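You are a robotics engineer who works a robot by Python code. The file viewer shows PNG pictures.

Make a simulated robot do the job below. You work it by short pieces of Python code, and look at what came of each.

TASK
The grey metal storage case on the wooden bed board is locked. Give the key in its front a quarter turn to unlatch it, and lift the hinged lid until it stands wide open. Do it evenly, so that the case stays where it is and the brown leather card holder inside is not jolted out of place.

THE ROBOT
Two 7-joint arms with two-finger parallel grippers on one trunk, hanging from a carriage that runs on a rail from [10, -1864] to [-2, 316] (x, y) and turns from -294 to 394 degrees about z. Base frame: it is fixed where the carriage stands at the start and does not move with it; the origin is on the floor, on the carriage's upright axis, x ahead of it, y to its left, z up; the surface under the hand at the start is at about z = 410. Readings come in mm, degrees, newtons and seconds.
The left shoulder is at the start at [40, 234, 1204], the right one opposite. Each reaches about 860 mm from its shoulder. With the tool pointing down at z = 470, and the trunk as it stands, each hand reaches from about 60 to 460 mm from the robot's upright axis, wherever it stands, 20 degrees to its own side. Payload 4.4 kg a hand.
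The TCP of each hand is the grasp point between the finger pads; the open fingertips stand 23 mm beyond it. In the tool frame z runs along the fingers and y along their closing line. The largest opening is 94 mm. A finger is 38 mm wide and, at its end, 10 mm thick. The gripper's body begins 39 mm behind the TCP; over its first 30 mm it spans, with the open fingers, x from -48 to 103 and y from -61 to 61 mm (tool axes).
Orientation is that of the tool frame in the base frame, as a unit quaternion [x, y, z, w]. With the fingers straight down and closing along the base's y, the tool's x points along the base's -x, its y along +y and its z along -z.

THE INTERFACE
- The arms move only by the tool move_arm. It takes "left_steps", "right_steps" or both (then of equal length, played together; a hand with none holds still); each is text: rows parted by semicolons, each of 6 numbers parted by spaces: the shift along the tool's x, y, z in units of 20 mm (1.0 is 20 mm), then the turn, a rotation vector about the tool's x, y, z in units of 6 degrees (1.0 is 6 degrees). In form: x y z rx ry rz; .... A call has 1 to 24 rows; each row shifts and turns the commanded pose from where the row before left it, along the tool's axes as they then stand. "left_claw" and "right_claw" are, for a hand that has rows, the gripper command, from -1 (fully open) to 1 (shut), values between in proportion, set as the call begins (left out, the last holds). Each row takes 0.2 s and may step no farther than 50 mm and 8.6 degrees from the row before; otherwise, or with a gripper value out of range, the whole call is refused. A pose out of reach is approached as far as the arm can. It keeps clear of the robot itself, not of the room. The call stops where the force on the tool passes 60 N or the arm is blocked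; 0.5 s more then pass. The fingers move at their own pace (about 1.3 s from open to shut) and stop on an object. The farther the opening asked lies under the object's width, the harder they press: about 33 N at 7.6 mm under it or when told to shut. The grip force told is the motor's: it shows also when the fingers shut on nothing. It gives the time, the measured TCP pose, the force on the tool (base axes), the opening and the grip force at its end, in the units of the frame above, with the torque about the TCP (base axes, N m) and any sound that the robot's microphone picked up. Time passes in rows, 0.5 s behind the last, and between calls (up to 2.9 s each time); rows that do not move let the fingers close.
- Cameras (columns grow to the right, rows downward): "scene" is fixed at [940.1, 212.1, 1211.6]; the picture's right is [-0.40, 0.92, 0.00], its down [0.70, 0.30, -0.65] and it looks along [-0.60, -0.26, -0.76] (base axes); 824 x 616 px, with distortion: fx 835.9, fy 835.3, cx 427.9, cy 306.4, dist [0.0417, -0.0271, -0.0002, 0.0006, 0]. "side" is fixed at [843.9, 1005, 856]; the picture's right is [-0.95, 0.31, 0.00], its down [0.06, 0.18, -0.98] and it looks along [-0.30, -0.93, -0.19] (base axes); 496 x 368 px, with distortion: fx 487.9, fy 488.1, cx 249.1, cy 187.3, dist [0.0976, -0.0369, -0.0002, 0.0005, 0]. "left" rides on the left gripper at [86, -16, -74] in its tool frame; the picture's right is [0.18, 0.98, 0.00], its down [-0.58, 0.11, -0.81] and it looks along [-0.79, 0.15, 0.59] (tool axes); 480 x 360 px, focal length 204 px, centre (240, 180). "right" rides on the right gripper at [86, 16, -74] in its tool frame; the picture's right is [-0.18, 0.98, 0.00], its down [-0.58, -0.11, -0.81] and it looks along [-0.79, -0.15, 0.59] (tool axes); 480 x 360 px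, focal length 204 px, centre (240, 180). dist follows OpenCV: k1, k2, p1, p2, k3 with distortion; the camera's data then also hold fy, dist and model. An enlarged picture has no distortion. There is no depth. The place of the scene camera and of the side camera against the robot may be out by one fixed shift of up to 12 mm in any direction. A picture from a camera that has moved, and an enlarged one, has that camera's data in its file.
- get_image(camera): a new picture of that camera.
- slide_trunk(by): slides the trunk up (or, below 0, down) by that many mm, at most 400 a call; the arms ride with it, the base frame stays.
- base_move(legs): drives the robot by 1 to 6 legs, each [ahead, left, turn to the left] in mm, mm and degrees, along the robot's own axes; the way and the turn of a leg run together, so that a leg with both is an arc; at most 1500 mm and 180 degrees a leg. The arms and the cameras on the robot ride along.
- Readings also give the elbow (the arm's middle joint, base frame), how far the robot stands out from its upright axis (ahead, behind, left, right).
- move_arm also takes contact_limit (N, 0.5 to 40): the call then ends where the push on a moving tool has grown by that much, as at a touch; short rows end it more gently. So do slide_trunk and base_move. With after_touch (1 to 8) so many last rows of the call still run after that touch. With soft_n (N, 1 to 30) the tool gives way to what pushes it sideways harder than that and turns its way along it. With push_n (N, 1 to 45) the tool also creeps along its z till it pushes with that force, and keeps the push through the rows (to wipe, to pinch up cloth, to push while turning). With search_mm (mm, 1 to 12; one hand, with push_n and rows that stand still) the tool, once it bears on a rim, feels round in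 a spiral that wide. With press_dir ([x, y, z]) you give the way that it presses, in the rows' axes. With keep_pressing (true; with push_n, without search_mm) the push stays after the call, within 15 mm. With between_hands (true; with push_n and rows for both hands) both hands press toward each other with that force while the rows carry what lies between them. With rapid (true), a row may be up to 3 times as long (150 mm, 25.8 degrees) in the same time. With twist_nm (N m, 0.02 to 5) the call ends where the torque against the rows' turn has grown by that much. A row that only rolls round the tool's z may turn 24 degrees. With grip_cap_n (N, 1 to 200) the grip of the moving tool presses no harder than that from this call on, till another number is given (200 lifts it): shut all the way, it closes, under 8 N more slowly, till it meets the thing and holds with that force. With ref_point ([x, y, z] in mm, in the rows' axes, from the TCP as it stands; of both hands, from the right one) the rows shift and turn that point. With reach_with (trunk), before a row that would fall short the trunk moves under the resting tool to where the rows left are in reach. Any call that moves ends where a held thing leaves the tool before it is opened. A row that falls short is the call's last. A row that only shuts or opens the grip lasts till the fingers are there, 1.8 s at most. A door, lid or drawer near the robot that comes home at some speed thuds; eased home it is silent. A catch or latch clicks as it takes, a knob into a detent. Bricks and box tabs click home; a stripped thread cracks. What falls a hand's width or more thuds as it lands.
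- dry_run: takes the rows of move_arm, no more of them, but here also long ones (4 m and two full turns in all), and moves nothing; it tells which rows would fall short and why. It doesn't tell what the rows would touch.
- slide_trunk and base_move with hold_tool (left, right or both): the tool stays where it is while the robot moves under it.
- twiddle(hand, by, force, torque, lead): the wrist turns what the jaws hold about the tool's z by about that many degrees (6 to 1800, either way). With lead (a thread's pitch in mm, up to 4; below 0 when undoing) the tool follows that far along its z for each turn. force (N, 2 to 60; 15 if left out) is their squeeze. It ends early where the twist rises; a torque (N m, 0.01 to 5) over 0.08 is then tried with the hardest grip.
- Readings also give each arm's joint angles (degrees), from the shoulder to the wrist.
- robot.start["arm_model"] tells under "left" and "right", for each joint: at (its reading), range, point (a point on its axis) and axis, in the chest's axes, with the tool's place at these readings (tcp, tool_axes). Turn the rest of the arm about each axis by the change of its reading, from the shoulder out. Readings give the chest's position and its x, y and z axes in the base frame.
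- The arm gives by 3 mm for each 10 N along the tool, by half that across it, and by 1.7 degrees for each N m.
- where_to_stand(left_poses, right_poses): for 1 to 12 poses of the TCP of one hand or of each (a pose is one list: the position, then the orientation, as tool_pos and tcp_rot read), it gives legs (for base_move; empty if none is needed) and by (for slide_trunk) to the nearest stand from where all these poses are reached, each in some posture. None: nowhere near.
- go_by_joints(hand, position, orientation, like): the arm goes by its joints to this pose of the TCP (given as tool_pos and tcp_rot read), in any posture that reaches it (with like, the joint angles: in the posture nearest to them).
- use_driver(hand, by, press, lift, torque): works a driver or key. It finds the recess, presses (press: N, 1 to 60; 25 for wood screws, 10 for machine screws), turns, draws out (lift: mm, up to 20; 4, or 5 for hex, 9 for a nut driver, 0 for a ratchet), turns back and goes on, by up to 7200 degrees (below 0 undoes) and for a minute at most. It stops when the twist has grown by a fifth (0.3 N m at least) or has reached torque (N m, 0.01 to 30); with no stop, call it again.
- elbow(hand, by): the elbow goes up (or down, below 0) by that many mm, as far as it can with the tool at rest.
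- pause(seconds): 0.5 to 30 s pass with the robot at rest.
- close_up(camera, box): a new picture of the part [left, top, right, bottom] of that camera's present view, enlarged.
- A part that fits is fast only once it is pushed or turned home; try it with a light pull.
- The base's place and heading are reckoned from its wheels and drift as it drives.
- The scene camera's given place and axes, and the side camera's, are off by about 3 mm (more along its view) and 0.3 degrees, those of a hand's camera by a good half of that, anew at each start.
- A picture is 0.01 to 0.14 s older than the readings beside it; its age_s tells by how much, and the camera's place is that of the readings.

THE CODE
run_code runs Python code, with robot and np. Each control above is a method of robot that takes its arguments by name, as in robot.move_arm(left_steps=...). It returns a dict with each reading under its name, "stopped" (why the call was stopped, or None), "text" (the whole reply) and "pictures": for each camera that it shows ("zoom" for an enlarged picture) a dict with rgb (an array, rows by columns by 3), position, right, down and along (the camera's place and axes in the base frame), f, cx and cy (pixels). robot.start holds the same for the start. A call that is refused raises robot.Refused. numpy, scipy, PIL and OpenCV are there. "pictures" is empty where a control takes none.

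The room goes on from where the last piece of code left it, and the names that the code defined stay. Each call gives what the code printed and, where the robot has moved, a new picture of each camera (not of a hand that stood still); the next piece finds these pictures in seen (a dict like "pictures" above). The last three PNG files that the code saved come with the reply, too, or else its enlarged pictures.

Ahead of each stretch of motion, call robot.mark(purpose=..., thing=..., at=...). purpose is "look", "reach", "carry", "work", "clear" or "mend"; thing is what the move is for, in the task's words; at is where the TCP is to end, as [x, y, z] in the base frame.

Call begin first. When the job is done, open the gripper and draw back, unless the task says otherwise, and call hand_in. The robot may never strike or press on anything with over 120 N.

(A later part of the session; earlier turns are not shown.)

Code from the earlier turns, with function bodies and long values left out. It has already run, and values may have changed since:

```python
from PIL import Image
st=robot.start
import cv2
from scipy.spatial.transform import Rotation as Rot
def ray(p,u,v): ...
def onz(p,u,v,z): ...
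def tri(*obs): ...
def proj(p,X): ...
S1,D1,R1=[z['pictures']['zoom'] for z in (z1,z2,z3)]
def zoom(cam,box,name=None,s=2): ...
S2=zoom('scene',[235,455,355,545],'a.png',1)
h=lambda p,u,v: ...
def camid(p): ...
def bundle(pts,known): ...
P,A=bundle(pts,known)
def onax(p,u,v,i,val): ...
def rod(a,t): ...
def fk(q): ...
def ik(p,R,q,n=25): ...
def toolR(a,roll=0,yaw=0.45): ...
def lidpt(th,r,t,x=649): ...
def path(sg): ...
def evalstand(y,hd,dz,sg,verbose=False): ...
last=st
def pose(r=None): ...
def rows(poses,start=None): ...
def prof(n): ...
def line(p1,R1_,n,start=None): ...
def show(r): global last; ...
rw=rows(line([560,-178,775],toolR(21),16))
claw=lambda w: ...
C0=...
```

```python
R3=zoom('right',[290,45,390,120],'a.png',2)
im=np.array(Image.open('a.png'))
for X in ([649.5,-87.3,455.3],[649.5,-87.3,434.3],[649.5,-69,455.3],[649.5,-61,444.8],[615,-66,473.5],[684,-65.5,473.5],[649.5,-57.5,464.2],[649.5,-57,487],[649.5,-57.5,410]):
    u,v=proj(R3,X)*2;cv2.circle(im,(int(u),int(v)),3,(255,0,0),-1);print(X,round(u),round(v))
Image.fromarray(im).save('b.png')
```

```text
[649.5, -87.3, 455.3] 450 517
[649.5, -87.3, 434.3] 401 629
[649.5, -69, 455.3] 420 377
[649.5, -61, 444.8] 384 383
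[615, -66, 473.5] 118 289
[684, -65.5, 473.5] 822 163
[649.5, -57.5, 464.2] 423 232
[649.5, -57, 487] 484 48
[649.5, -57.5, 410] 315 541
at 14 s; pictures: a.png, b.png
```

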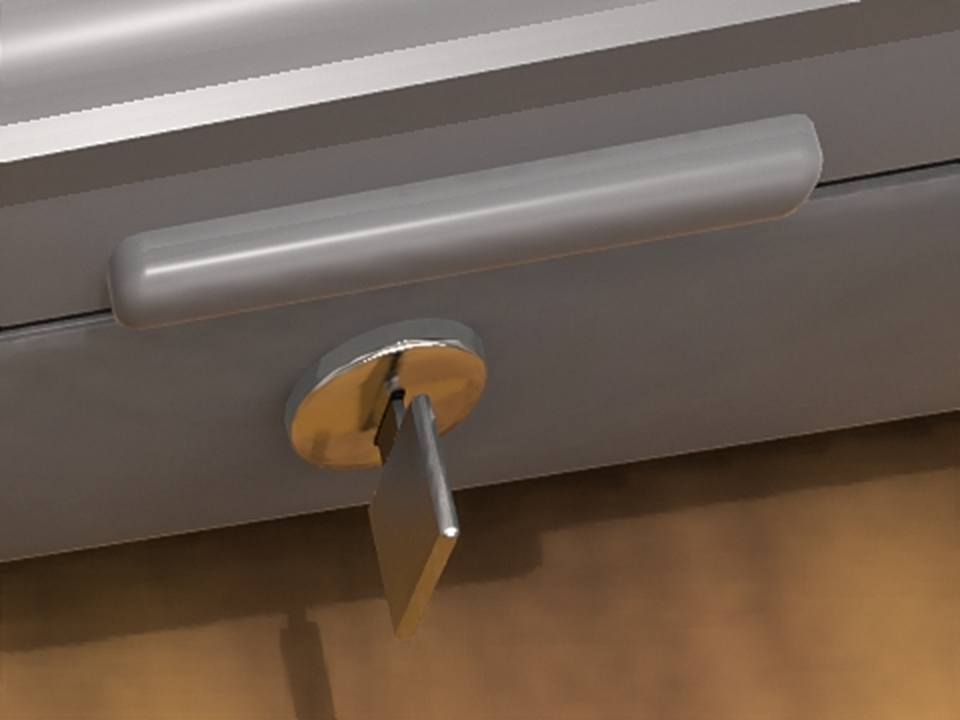

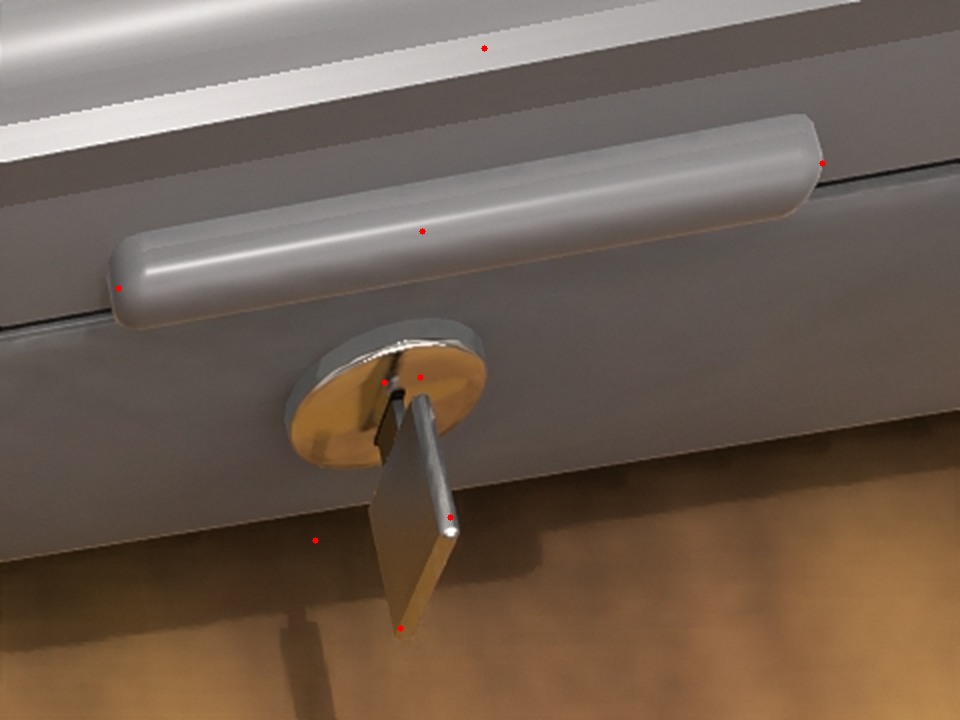

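```python
KEY=np.array([649.3,-83,444.3]);RK=toolR(21)
show(robot.move_arm(right_steps=rows(line(KEY-(17.5+26)*RK[:,2],RK,8))))
R4=zoom('right',[185,55,305,145],'a.png',2)
```

```text
clock: 15.9
right_tool_pos: [649.9, -124.9, 459.1]
right_tcp_rot: [0.58, 0.586, 0.4, -0.401]
right_contact_force: [-0.1, 0.4, -0.2]
right_ft_torque: [-0.02, 0.01, -0.03]
right_width: 26.1
right_grip_force: 0.0
right_joint angles: [1.6, 29.0, 33.5, 49.3, 94.0, -84.9, 69.9]
right_elbow: [354.7, -254.0, 658.5]
right joints allow a turn about the tool's z of: [100.0, -240.0]
trunk travel left (down, up): [-114.0, 656.0]
robot x, y, heading: [-0.1, -2.1, 44.8]
chest position: [0.3, 0.3, 975.5]
at 16 s; pictures: scene, right, side, a.png
```

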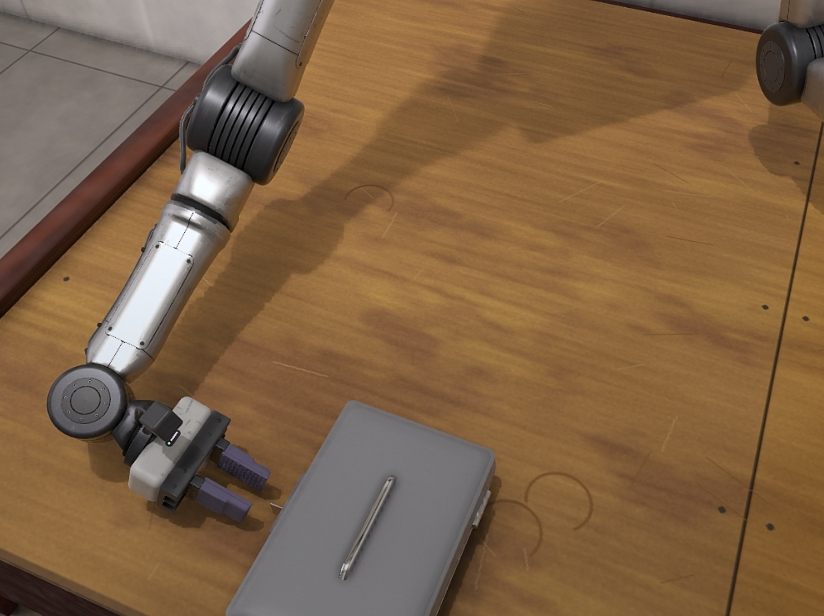

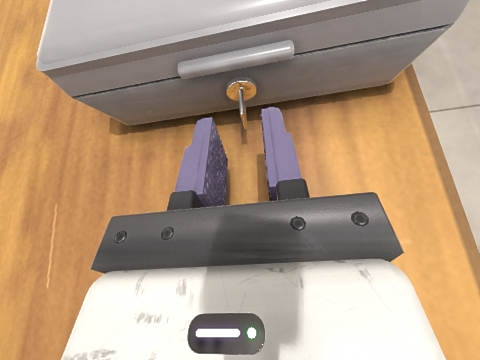

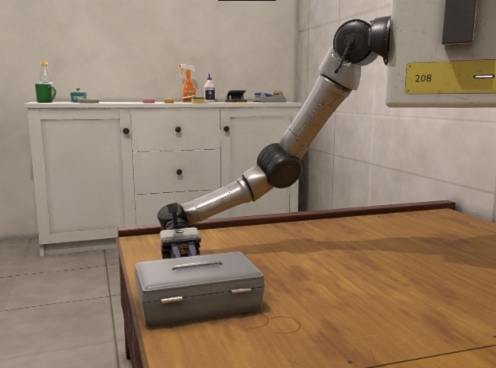

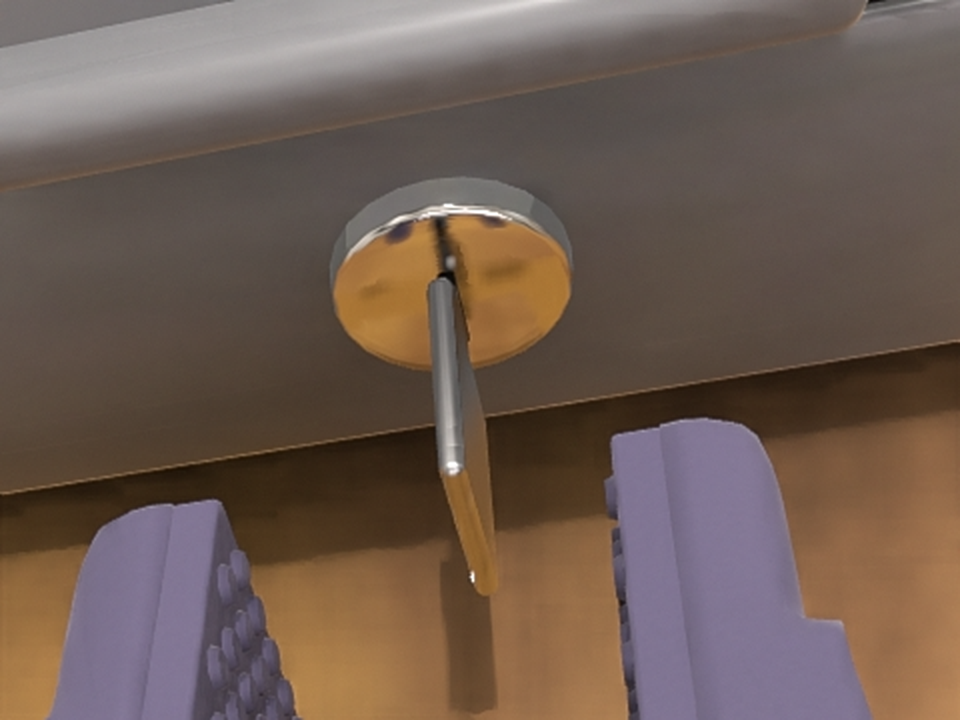

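```python
print('TO',tri(h(R3,450,533),h(R4,452,468)))
print('BO',tri(h(R3,404,637),h(R4,485,592)))
print('TI',tri(h(R3,421,397),h(R4,440,281)))
print('ring c',tri(h(R3,388,407),h(R4,452,291)))
R4f=seen['right']
print('lip ends',tri(h(R3,110,290),(R4f,178.5,69)),tri(h(R3,822,162),(R4f,294.5,49)))
p,R=pose()
for s in(-1,1): print('tip',proj(R4,p+R@[19,s*13.05,23])*2)
S3=zoom('scene',[180,430,320,535],'a.png',1)
im=np.array(Image.open('a.png'))
for X in [p+R@[a,b,23] for a in(-19,19) for b in(-23,-13,13,23)]+[P['keyTO'],P['keyBO']]:
    u,v=proj(A(S3),X);cv2.circle(im,(int(u),int(v)),2,(255,0,0),-1)
Image.fromarray(im).save('a.png')
print('ring back top',onax(R4,445/2,178/2,2,443.6+11),'ring dia',onax(R4,335/2,305/2,1,-62.5),onax(R4,571/2,275/2,1,-62.5))
print('seam',onax(R4f,150,84,1,-58),onax(R4f,320,50,1,-58),'bottom',onax(R4,250/2,456/2,1,-58))
```

```text
TO (array([650.7, -86.3, 451.3]), [0.2, 0.2])
BO (array([650.6, -86.8, 431.7]), [0.1, 0.1])
TI (array([650.7, -68.3, 451.3]), [0.2, 0.2])
ring c (array([650.6, -61.8, 441.7]), [0.2, 0.2])
lip ends (array([615.3, -61.6, 469.8]), [1.0, 1.0]) (array([685.8, -62.9, 470.8]), [0.1, 0.1])
tip [226.63126856 491.15062417]
tip [592.30814583 432.61612596]
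ring back top [652.1 -60.7 454.6] ring dia [640.  -62.5 443.7] [661.5 -62.5 442.5]
seam [589.3 -58.  460. ] [702.1 -58.  462.1] bottom [624.4 -58.  416.9]
at 16 s; pictures: a.png
```

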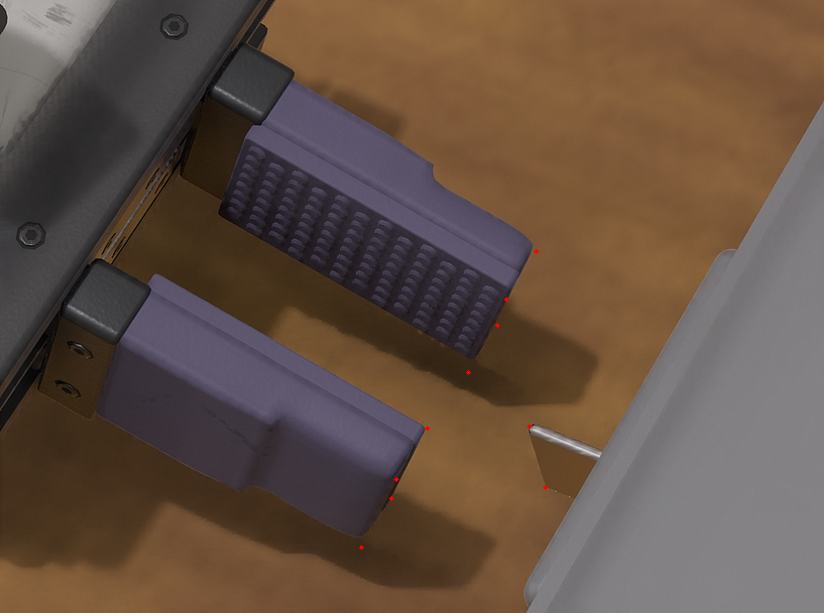

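```python
print('shadow',tri(h(R3,279,628),h(R4,440,562)))
def ortho(p,z,xs,ys):
    X,Y=np.meshgrid(xs,ys);d=np.stack([X,Y,np.full_like(X,z)],-1)-p['position']
    w=d@p['along'];u=p['cx']+p['f']*(d@p['right'])/w-.5;v=p['cy']+p['f']*(d@p['down'])/w-.5
    g=cv2.remap(p['rgb'].astype(np.float32).mean(2),u.astype(np.float32),v.astype(np.float32),cv2.INTER_LINEAR)
    return g-cv2.GaussianBlur(g,(0,0),5)
for xs,ys in ((np.arange(700,770.),np.arange(-150,-80.)),(np.arange(380,490.),np.arange(-110,20.))):
    print([(z,round(float(np.corrcoef(ortho(C0,z,xs,ys).ravel(),ortho(R4f,z,xs,ys).ravel())[0,1]),2)) for z in range(400,420,2)])
# finger features at two openings -> depth check
a=st['pictures']['right']['rgb'];b=R4f['rgb']
def crop(im,u,v): return cv2.resize(im[v-20:v+20,u-20:u+20],None,fx=10,fy=10,interpolation=cv2.INTER_CUBIC)
Image.fromarray(np.vstack([np.hstack([crop(a,157,127),crop(a,325,99)]),np.hstack([crop(b,212,118),crop(b,261,109)])])).save('a.png')
print(R.T@(R4f['position']-p),R.T@R4f['along'],R.T@R4f['right'])
```

```text
shadow (array([643.3, -68.9, 408.3]), [0.0, 0.0])
[(400, 0.19), (402, 0.23), (404, 0.27), (406, 0.29), (408, 0.32), (410, 0.33), (412, 0.32), (414, 0.31), (416, 0.29), (418, 0.26)]
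[(400, -0.12), (402, -0.06), (404, 0.04), (406, 0.16), (408, 0.23), (410, 0.16), (412, 0.04), (414, -0.04), (416, -0.06), (418, -0.05)]
[ 87.18299535  15.29340933 -74.88268794] [-0.79239162 -0.14918098  0.59152349] [-0.18391448  0.98290611  0.00141355]
at 16 s; pictures: a.png
```

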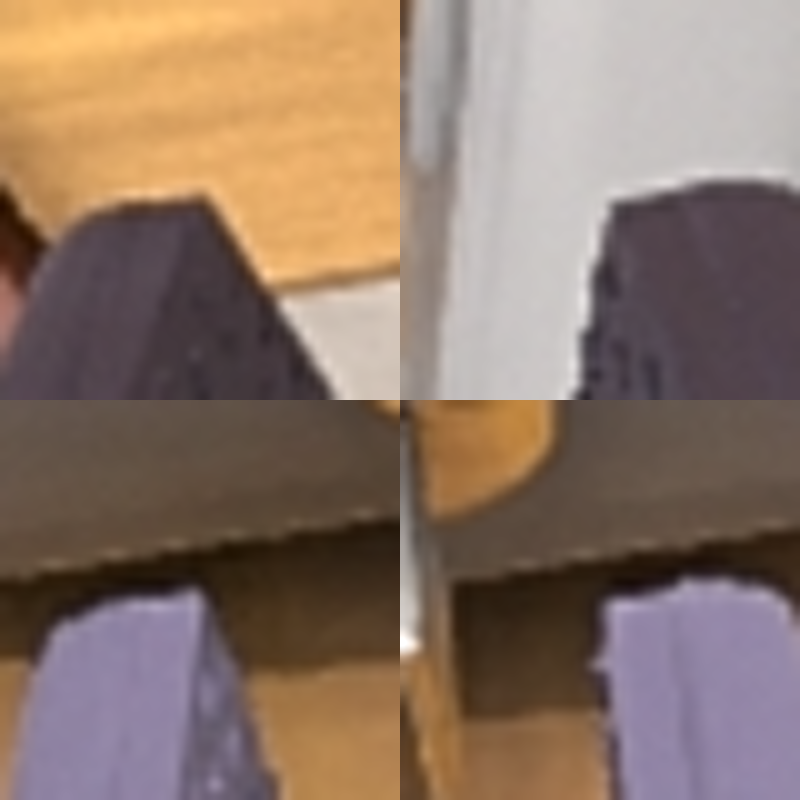

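```python
ct={k:R.T@R4f[k] for k in('right','down','along')};ct.update(f=R4f['f'],cx=240,cy=180,position=R.T@(R4f['position']-p))
def sh(c,d): q=dict(c);q['position']=c['position']+d;return q
print(tri((sh(ct,[0,34.05,0]),137+20.6,107+19.4),(ct,185+218/8,55+501/8)))
print(tri((sh(ct,[0,-34.05,0]),305+21.0,79+20.4),(ct,185+612/8,55+436/8)))
KEY=np.array([650.4,-81.3,442.8]);RK=toolR(22)
G=KEY-17.5*RK[:,2]
for sg in(-1,1):
    print(robot.dry_run(right_steps=rows([(G,RK)]+[(G,toolR(22,sg*r)) for r in (30,60,90,96)]))['text'])
```

```text
(array([ 18. , -14. ,  23.4]), [0.0, 0.0])
(array([18.3, 14.3, 23.1]), [0.0, 0.0])
every row is in reach
every row is in reach
at 16 s; pictures: scene, side
```

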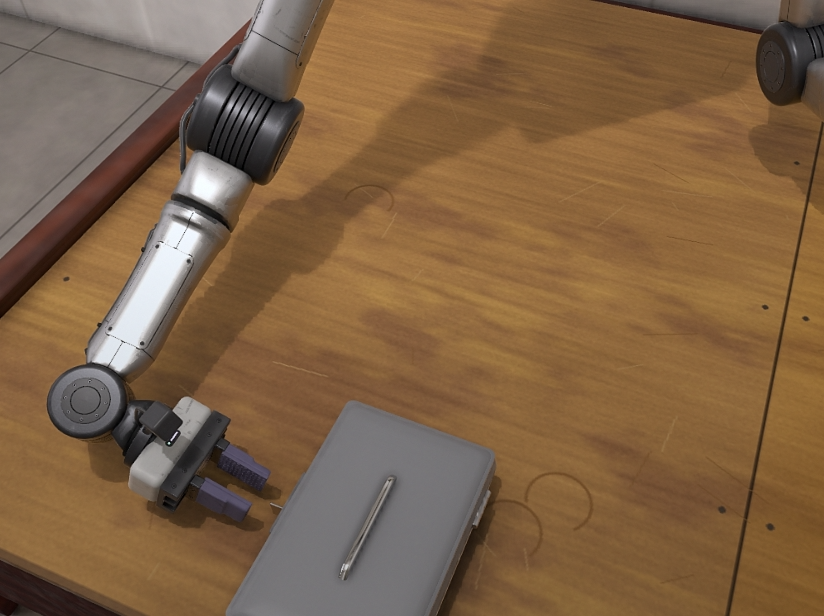

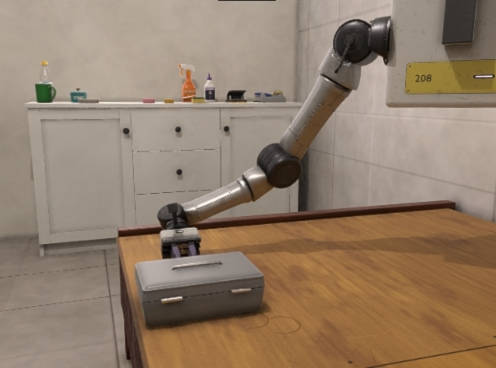

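```python
KEY=np.array([650.5,-81.5,441.9]);G=KEY-17.5*RK[:,2]
robot.mark(purpose='reach',thing='key',at=G.round(1).tolist())
show(robot.move_arm(right_steps=rows(line(G,RK,4)),right_claw=claw(15)))
if not last['stopped']:
    show(robot.move_arm(right_steps='0 0 0 0 0 0',right_claw=1,grip_cap_n=15))
R5=zoom('right',[185,65,305,155],'a.png',2)
```

```text
clock: 17.1
right_tool_pos: [650.8, -97.2, 448.2]
right_tcp_rot: [0.584, 0.586, 0.396, -0.399]
right_contact_force: [0.6, -0.8, 1.1]
right_ft_torque: [0.01, 0.01, 0.01]
right_width: 15.2
right_grip_force: 0.2
right_joint angles: [3.4, 27.3, 31.8, 49.2, 92.2, -82.2, 70.5]
right_elbow: [356.1, -236.2, 652.9]
right joints allow a turn about the tool's z of: [100.0, -240.0]
trunk travel left (down, up): [-114.0, 656.0]
robot x, y, heading: [-0.1, -2.1, 44.8]
chest position: [0.2, 0.3, 975.5]
clock: 18.0
right_tool_pos: [651.0, -97.0, 448.3]
right_tcp_rot: [0.586, 0.589, 0.392, -0.396]
right_contact_force: [0.5, 0.5, 0.6]
right_mean force: [0.03, 0.15, 0.2]
right_ft_torque: [-0.13, -0.09, 0.03]
right_width: 2.2
right_grip_force: 15.9
right_joint angles: [3.4, 27.4, 31.6, 49.4, 91.8, -82.2, 70.8]
right_elbow: [355.2, -237.4, 653.4]
right joints allow a turn about the tool's z of: [100.0, -240.0]
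trunk travel left (down, up): [-114.0, 656.0]
robot x, y, heading: [-0.1, -2.1, 44.8]
chest position: [0.2, 0.3, 975.5]
at 18 s; pictures: scene, right, side, a.png
```

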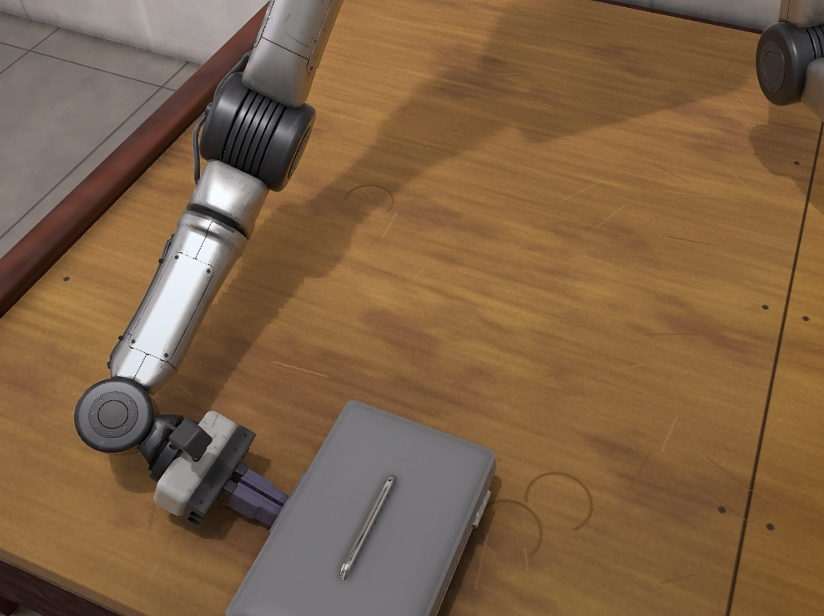

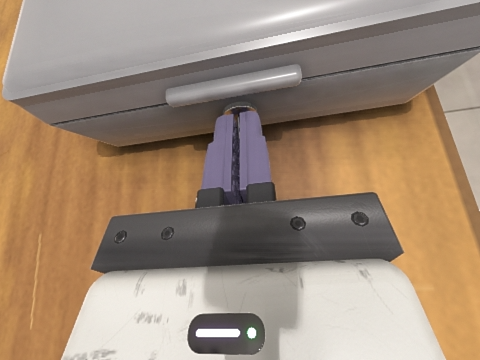

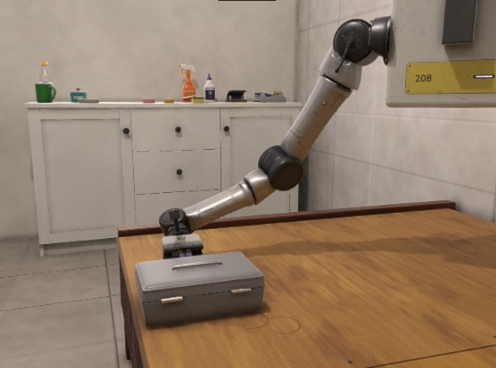

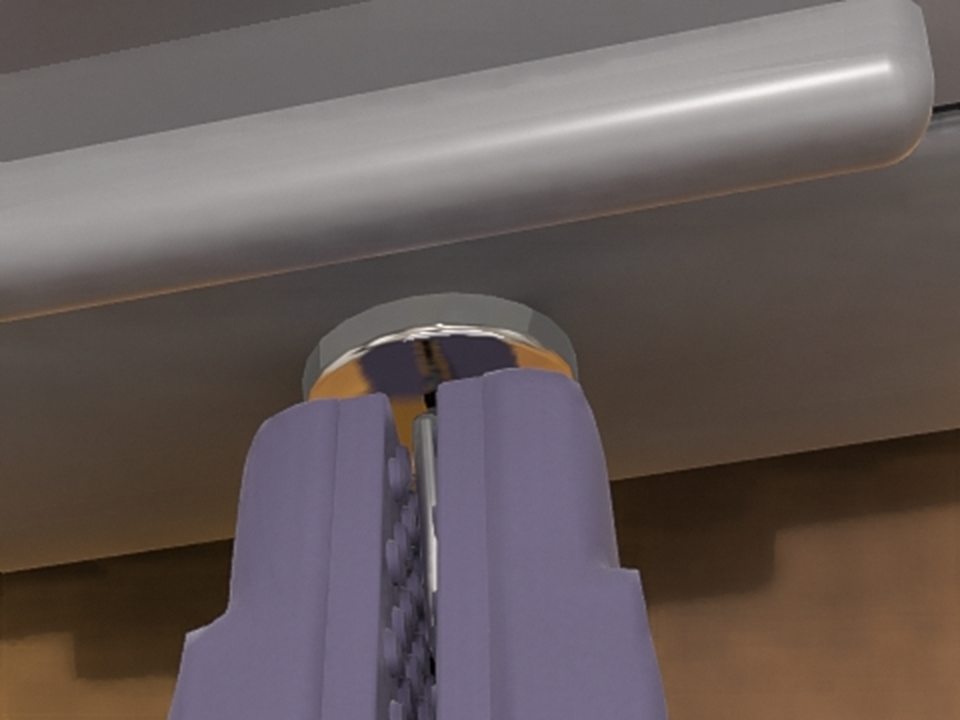

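```python
robot.mark(purpose='work',thing='key',at=G.round(1).tolist())
roll=lambda ds:'; '.join(f'0 0 0 0 0 {d/6:.4f}' for d in ds)
show(robot.move_arm(right_steps=roll([-2,-3,-3,-4,-4,-4,-4]),twist_nm=0.22))
R6=zoom('right',[185,65,305,155],'a.png',2)
```

```text
clock: 20.7
right_tool_pos: [650.8, -98.7, 448.3]
right_tcp_rot: [0.45, 0.694, 0.47, -0.308]
right_contact_force: [-1.6, 0.3, 4.1]
right_ft_torque: [0.14, 0.03, -0.27]
right_width: 4.0
right_grip_force: 16.3
right_joint angles: [3.6, 27.2, 32.0, 49.0, 91.9, -82.4, 46.4]
right_elbow: [359.7, -235.7, 653.5]
right joints allow a turn about the tool's z of: [120.0, -210.0]
trunk travel left (down, up): [-114.0, 656.0]
robot x, y, heading: [-0.1, -2.1, 44.8]
chest position: [0.1, 0.4, 975.5]
at 21 s; pictures: scene, right, side, a.png
```

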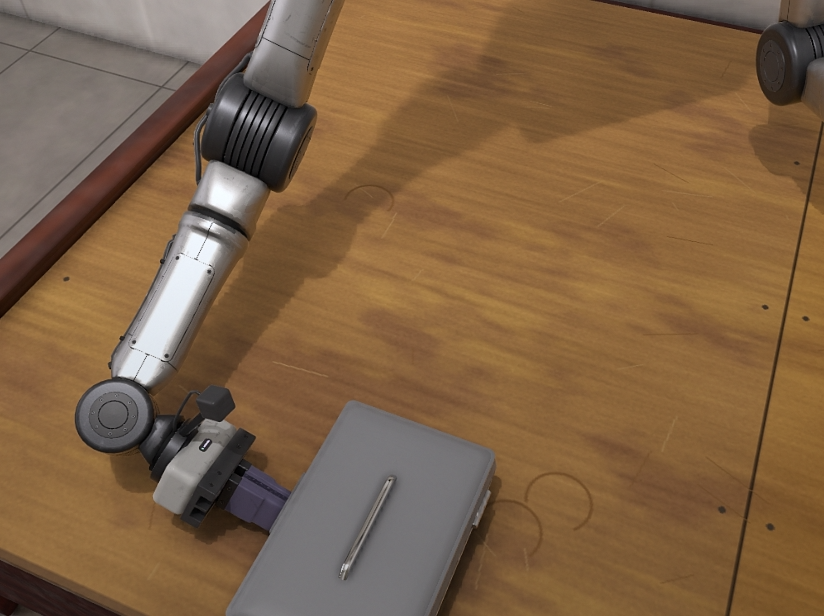

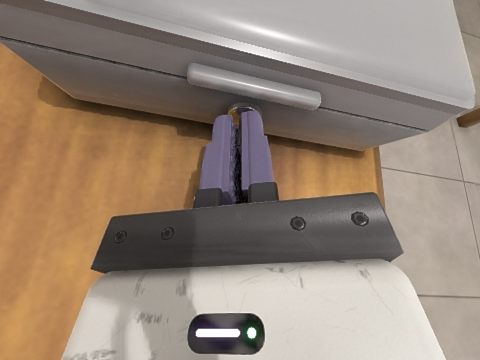

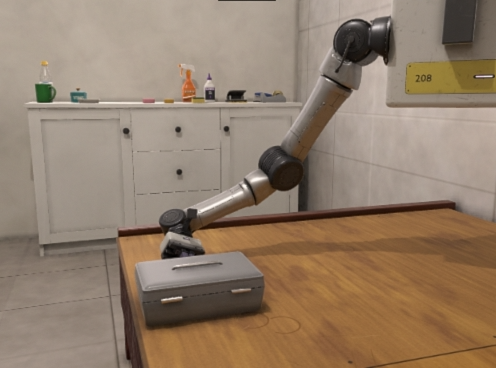

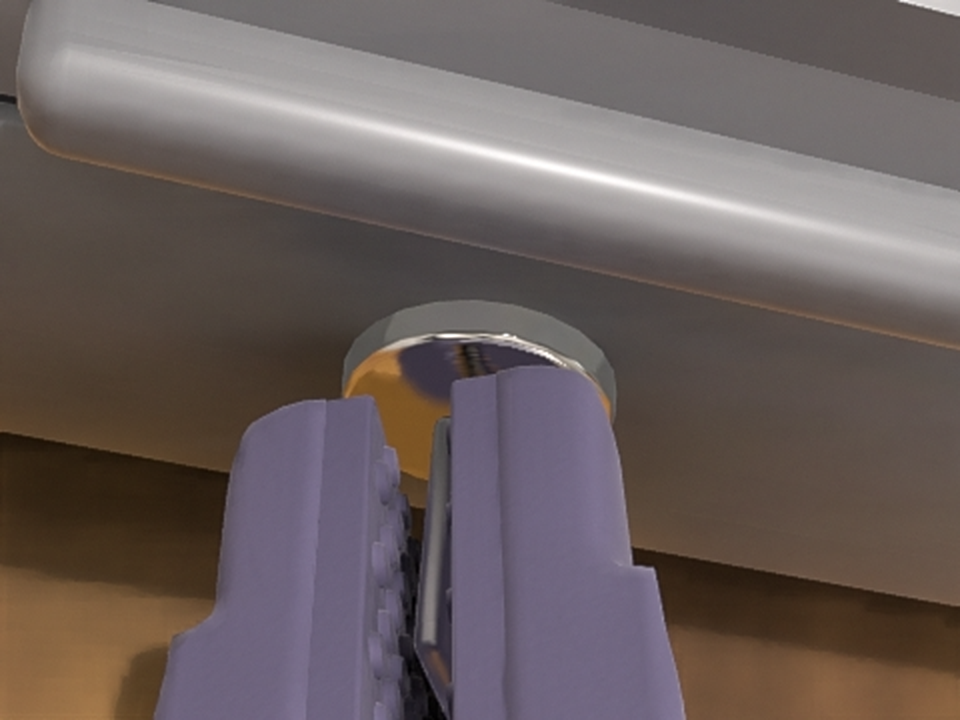

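```python
def caseshift():
    S=zoom('scene',[200,380,520,616]);a=S1['rgb'].astype(np.float32);b=S['rgb'].astype(np.float32)
    for u,v in((384,62),(752,192),(490,262),(370,500),(712,372)):
        t=a[v-22:v+22,u-22:u+22];m=cv2.matchTemplate(b[v-50:v+50,u-50:u+50],t,cv2.TM_CCOEFF_NORMED)
        _,s,_,l=cv2.minMaxLoc(m);print((u,v),round(s,2),(onz(S,u+l[0]-28,v+l[1]-28,487)-onz(S,u,v,487)).round(1))
caseshift()
```

```text
(384, 62) 0.99 [0. 0. 0.]
(752, 192) 0.99 [0. 0. 0.]
(490, 262) 0.58 [0. 0. 0.]
(370, 500) 0.99 [0. 0. 0.]
(712, 372) 1.0 [0. 0. 0.]
at 21 s; pictures: 036_zoom.png
```

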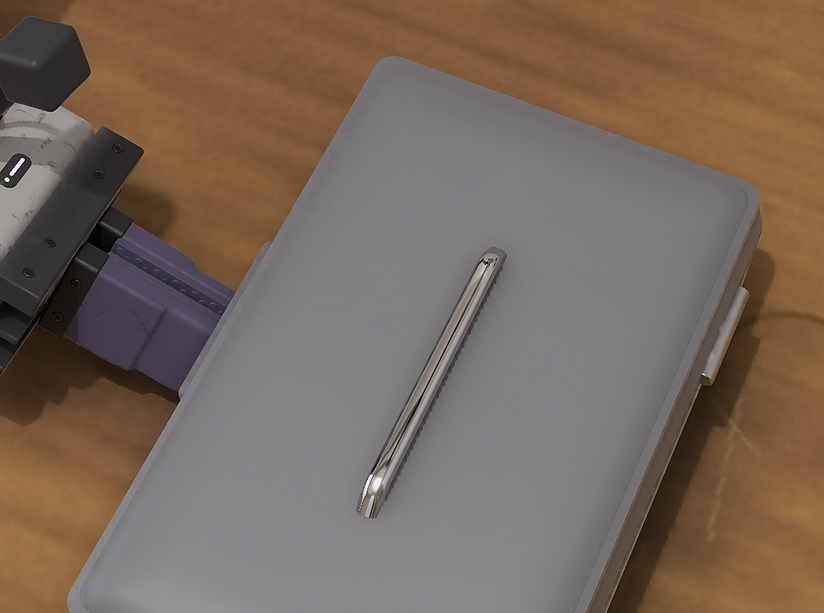

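```python
show(robot.move_arm(right_steps=roll([-4,-6,-7,-7,-7,-7,-7,-7,-6,-5,-3,-2]),right_claw=1,grip_cap_n=9,twist_nm=0.25))
R7=zoom('right',[185,65,305,155],'a.png',2)
caseshift()
```

```text
clock: 23.3
right_tool_pos: [650.4, -99.8, 450.6]
right_tcp_rot: [-0.011, 0.83, 0.558, 0.005]
right_contact_force: [-1.0, -2.3, -0.6]
right_ft_torque: [0.1, 0.24, -0.02]
right_width: 6.8
right_grip_force: 10.1
right_joint angles: [3.5, 26.9, 32.5, 49.6, 91.0, -82.5, -20.6]
right_elbow: [355.6, -236.4, 654.9]
right joints allow a turn about the tool's z of: [190.0, -150.0]
trunk travel left (down, up): [-114.0, 656.0]
robot x, y, heading: [-0.1, -2.1, 44.7]
chest position: [-0.1, -0.3, 975.5]
(384, 62) 0.99 [0. 0. 0.]
(752, 192) 0.99 [0. 0. 0.]
(490, 262) 0.57 [0. 0. 0.]
(370, 500) 1.0 [0. 0. 0.]
(712, 372) 1.0 [0. 0. 0.]
at 23 s; pictures: scene, right, side, a.png
```

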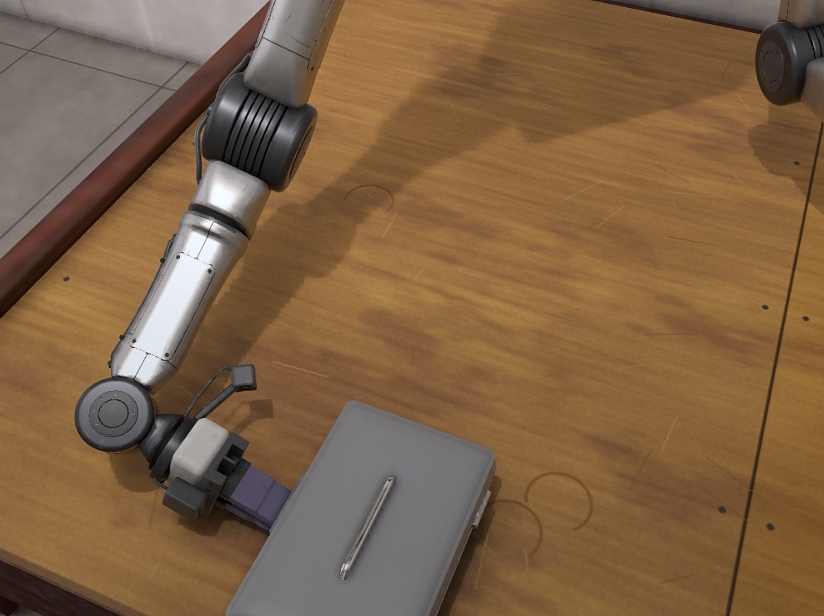

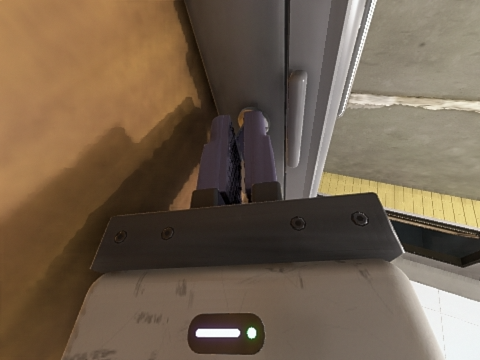

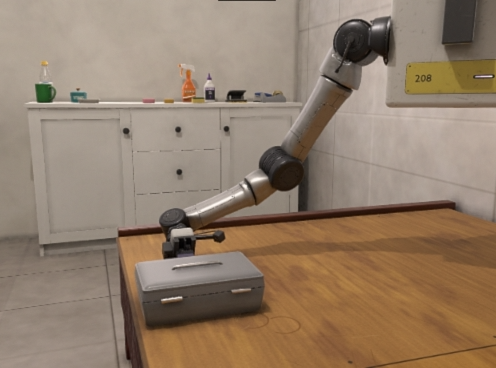

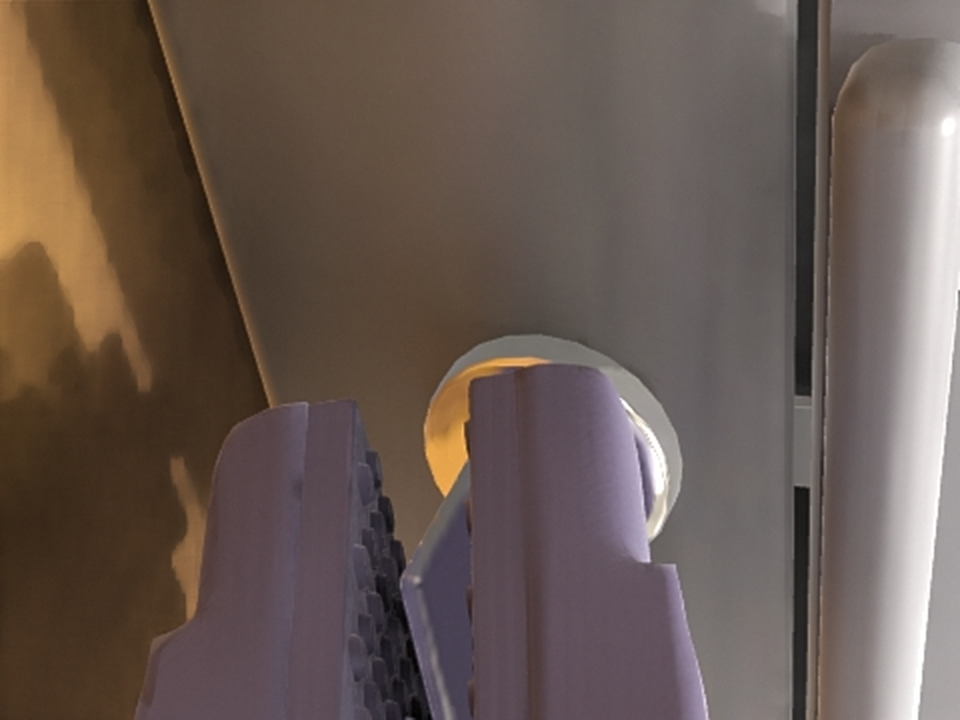

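```python
R8=zoom('right',[210,55,370,175],'a.png',2)
im=np.array(Image.open('a.png'))
def box(im,cam,x0,x1,y0,y1,z0,z1,col,s=2):
    c=[(x,y,z) for x in(x0,x1) for y in(y0,y1) for z in(z0,z1)]
    for i in range(8):
        for j in range(i):
            if bin(i^j).count('1')==1: cv2.line(im,tuple((proj(cam,c[i])*s).astype(int).tolist()),tuple((proj(cam,c[j])*s).astype(int).tolist()),col,1)
box(im,R8,615.5,685.7,-66,-57.5,463.5,473,(255,0,0))
for y,z in((-57.5,460.5),(-57.5,485),(-45,491)): cv2.line(im,tuple((proj(R8,[590,y,z])*2).astype(int).tolist()),tuple((proj(R8,[700,y+.8,z])*2).astype(int).tolist()),(0,255,0),1)
Image.fromarray(im).save('a.png')
im=cv2.resize(R3['rgb'],None,fx=2,fy=2);box(im,R3,615.5,685.7,-66,-57.5,463.5,473,(255,0,0))
for y,z in((-57.5,460.5),(-57.5,485)): cv2.line(im,tuple((proj(R3,[590,y,z])*2).astype(int).tolist()),tuple((proj(R3,[720,y+1,z])*2).astype(int).tolist()),(0,255,0),1)
Image.fromarray(im).save('b.png')
print(R8['position'],onax(R7,803/2,396/2,1,-55),onax(R7,803/2,488/2,1,-55),onax(R7,408/2,580/2,0,640.5))
```

```text
[ 562.4 -163.5  490.8] [646.1 -55.  463.6] [655.3 -55.  463.7] [640.5 -87.1 443.5]
at 23 s; pictures: a.png, b.png
```

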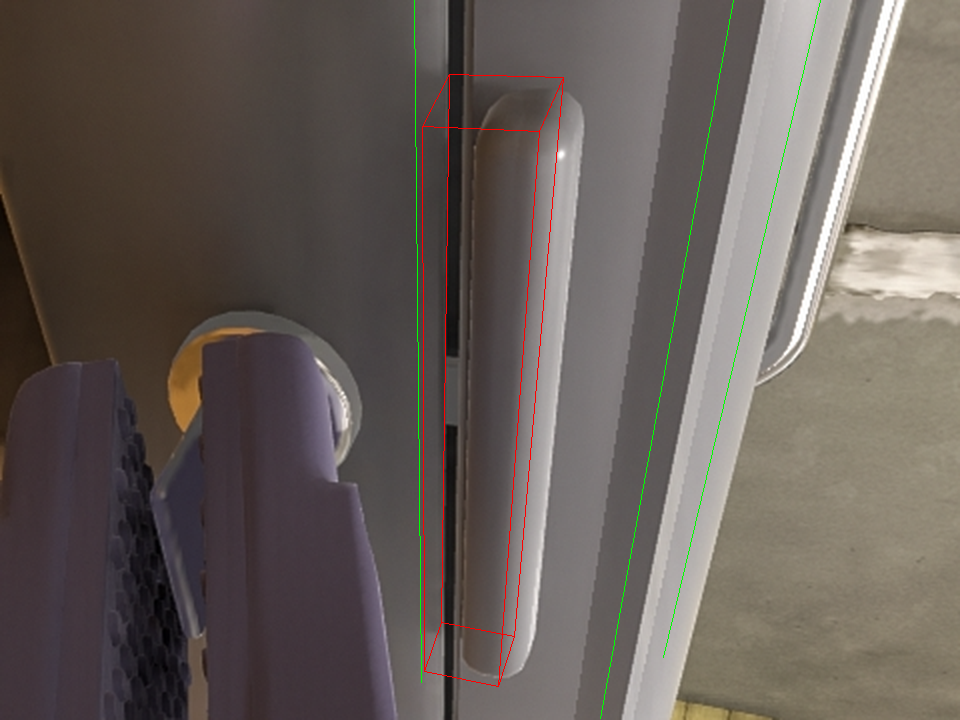

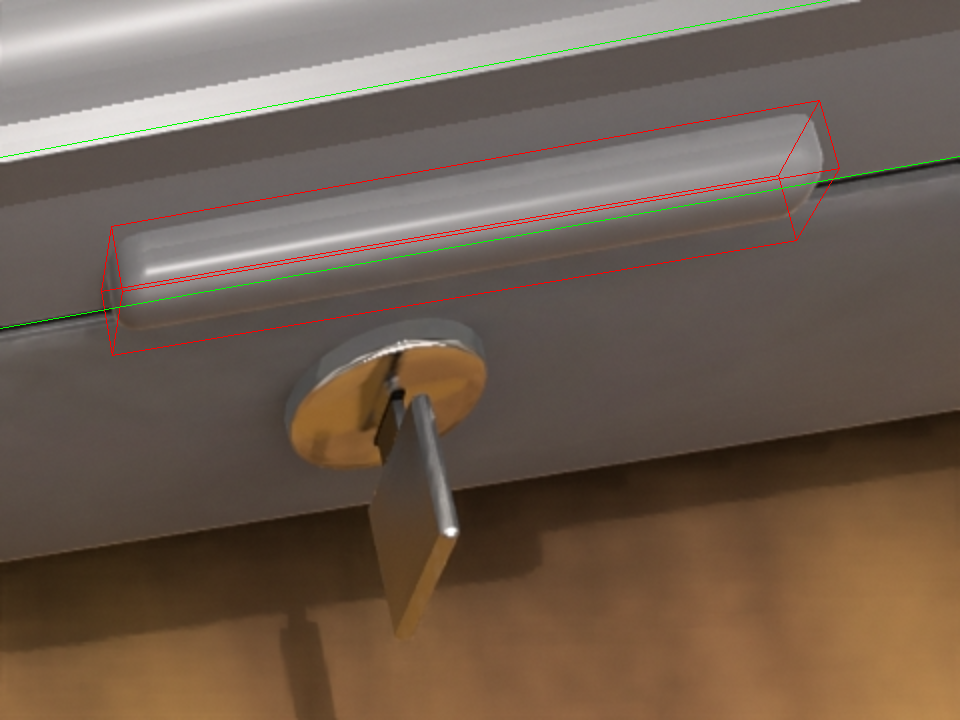

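```python
def tri2(*obs):
    A_=[];b=[]
    for p_,u,v in obs:
        o,d=ray(p_,u,v);n=np.cross(d,[1,.008,0]);n/=np.linalg.norm(n);A_.append(n[1:]);b.append(n@o-n[0]*650.5)
    return np.linalg.lstsq(np.array(A_),np.array(b),rcond=None)[0].round(1)
R3s=sh(R3,[0,0,1.7]);R4s=sh(R4,[0,0,1.7]);R5s=sh(R5,[0,0,1.7])
print('seam top',tri2(h(R3s,60,317),h(R8,463,250)),tri2(h(R5s,945,104),h(R8,460,600)))
print('chamfer low',tri2(h(R3s,480,117),h(R8,640,350)),tri2(h(R5s,100,52),h(R8,640,350)))
print('chamfer top',tri2(h(R3s,480,71),h(R8,702,350)))
print('lip top root',tri2(h(R3s,480,172),h(R8,560,380)))
print('lip end root',tri(h(R3s,110,272),h(R8,535,89)))
# rounded lower front edge: tangent lines
for p_,u,v in (h(R3s,480,269),h(R5s,480,236),h(R8,468,400),h(R8,560,380)):
    print([onax(p_,u,v,1,y)[2] for y in(-66,-64,-62,-60,-58,-56)])
print('scene lip front',onax(A(S2),355,315,2,472),onax(A(S2),385,297,2,484),'key',onax(A(S2),244,330,2,452))
```

```text
seam top [-60.  465.7] [-59.9 466.3]
chamfer low [-59.4 482.6] [-58.8 482.6]
chamfer top [-59.  488.1]
lip top root [-59.7 475.6]
lip end root (array([615.3, -60.2, 471.3]), [0.1, 0.1])
[np.float64(468.9), np.float64(466.5), np.float64(464.1), np.float64(461.7), np.float64(459.2), np.float64(456.8)]
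[np.float64(469.8), np.float64(467.1), np.float64(464.5), np.float64(461.8), np.float64(459.2), np.float64(456.5)]
[np.float64(468.0), np.float64(467.5), np.float64(467.0), np.float64(466.6), np.float64(466.1), np.float64(465.6)]
[np.float64(476.5), np.float64(476.2), np.float64(475.9), np.float64(475.7), np.float64(475.4), np.float64(475.1)]
scene lip front [649.1 -66.2 472. ] [649.9 -59.2 484. ] key [649.5 -87.4 452. ]
at 23 s; pictures: none, as the robot has not moved
```

```python
W=34
def fromF(F,a):
    R=toolR(a,-90);return np.array(F,float)-23*R[:,2]+W/2*R[:,1],R
wp=[((650,-88,427),22),((647,-93,432),20.5),((641,-95,442),18),((634,-93,453),15),((628,-86,461),12),((625,-77,463.5),9.5),((624.5,-69,463.7),8),((624.5,-64,463.7),8),((624.5,-61.7,463.7),8)]
robot.mark(purpose='reach',thing='lid',at=fromF(*wp[-1])[0].round(1).tolist())
show(robot.move_arm(right_steps='0 0 0 0 0 0; '+rows([fromF(*w) for w in wp]),right_claw=claw(W)))
R9=zoom('right',[120,50,320,200],'a.png',2)
caseshift()
```

```text
clock: 26.3
right_tool_pos: [624.1, -80.6, 480.5]
right_tcp_rot: [-0.009, 0.755, 0.656, 0.0]
right_contact_force: [-0.5, -2.2, 0.8]
right_ft_torque: [-0.04, 0.02, -0.02]
right_width: 33.4
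right_grip_force: 0.0
right_joint angles: [1.4, 22.1, 37.1, 55.2, 99.6, -88.8, -19.6]
right_elbow: [330.4, -228.3, 640.1]
right joints allow a turn about the tool's z of: [190.0, -150.0]
trunk travel left (down, up): [-114.0, 656.0]
robot x, y, heading: [-0.1, -2.1, 44.7]
chest position: [-0.3, -1.0, 976.3]
(384, 62) 0.99 [0. 0. 0.]
(752, 192) 0.99 [0. 0. 0.]
(490, 262) 0.54 [0. 0. 0.]
(370, 500) 0.99 [0. 0. 0.]
(712, 372) 0.99 [0. 0. 0.]
at 26 s; pictures: scene, right, side, a.png
```

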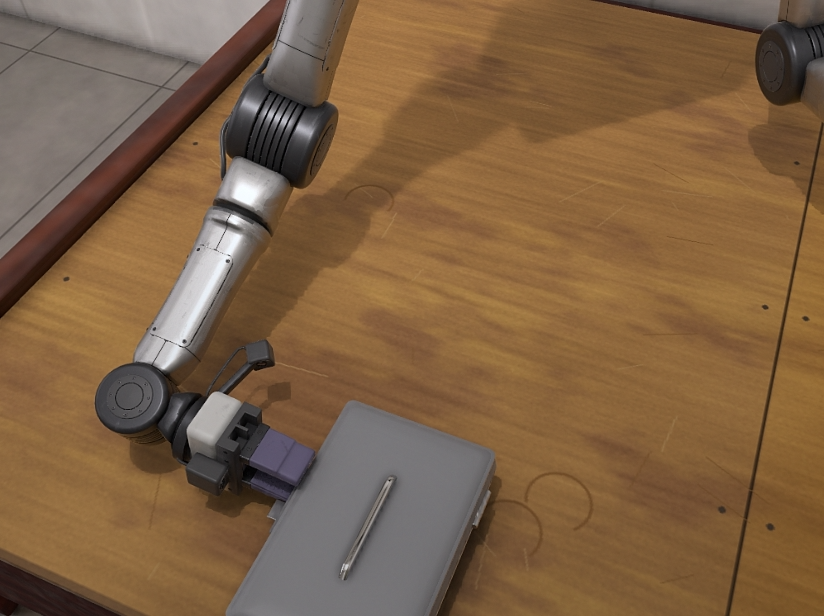

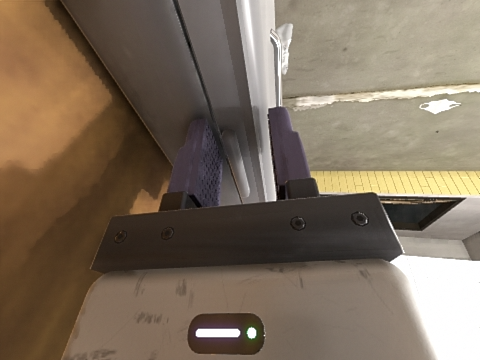

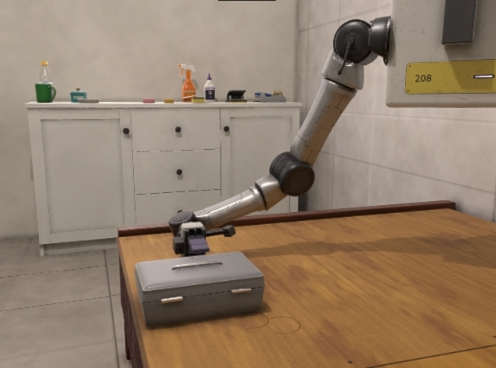

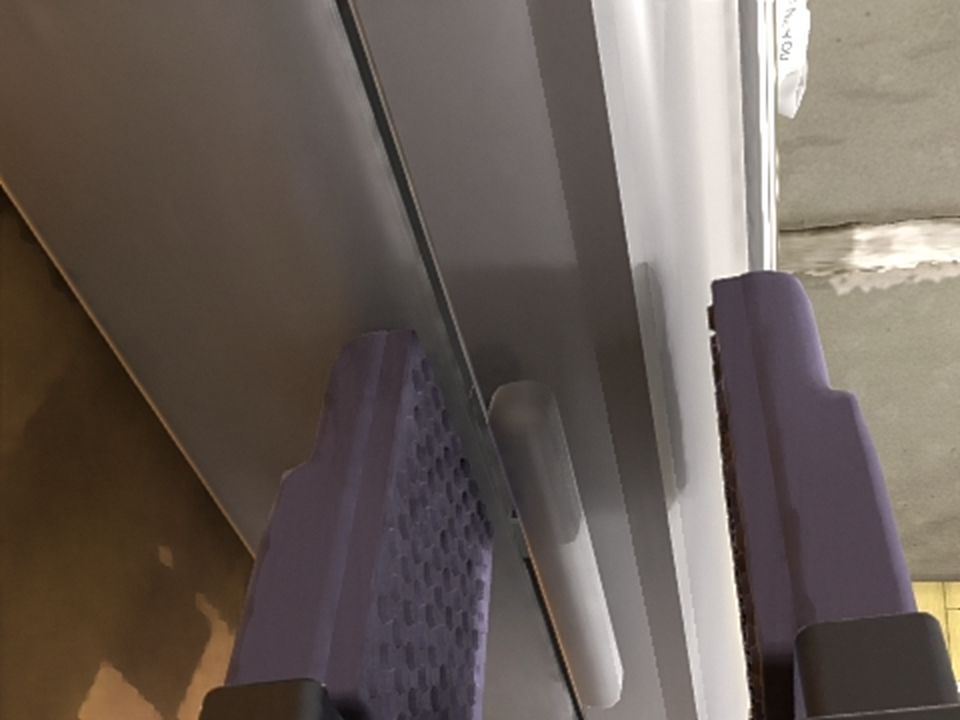

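```python
def Fnow():
    p,R=pose();return p+23*R[:,2]-last['right_width']/2*R[:,1]
robot.mark(purpose='work',thing='lid',at=[624.5,170,630])
p,R=pose()
show(robot.move_arm(right_steps=rows([(p+d,R) for d in ([0,-1,2],[0,-1,5],[0,-1,8],[0,-.9,11])]),contact_limit=7))
print(Fnow())
R9=zoom('right',[120,50,320,200],'a.png',2)
zoom('side',[120,225,280,345],'b.png',2);
```

```text
clock: 27.5
right_tool_pos: [624.7, -81.0, 493.1]
right_tcp_rot: [-0.009, 0.755, 0.656, 0.0]
right_contact_force: [0.1, -0.8, -2.2]
right_ft_torque: [-0.05, 0.07, 0.0]
right_width: 34.0
right_grip_force: 1.3
right_joint angles: [0.3, 21.9, 37.6, 58.7, 99.8, -88.6, -17.1]
right_elbow: [323.5, -232.0, 635.9]
right joints allow a turn about the tool's z of: [190.0, -150.0]
trunk travel left (down, up): [-114.0, 656.0]
robot x, y, heading: [-0.1, -2.1, 44.8]
chest position: [-0.3, -0.5, 977.5]
[624.65946392 -60.59947303 473.05463005]
at 28 s; pictures: scene, right, side, a.png, b.png
```

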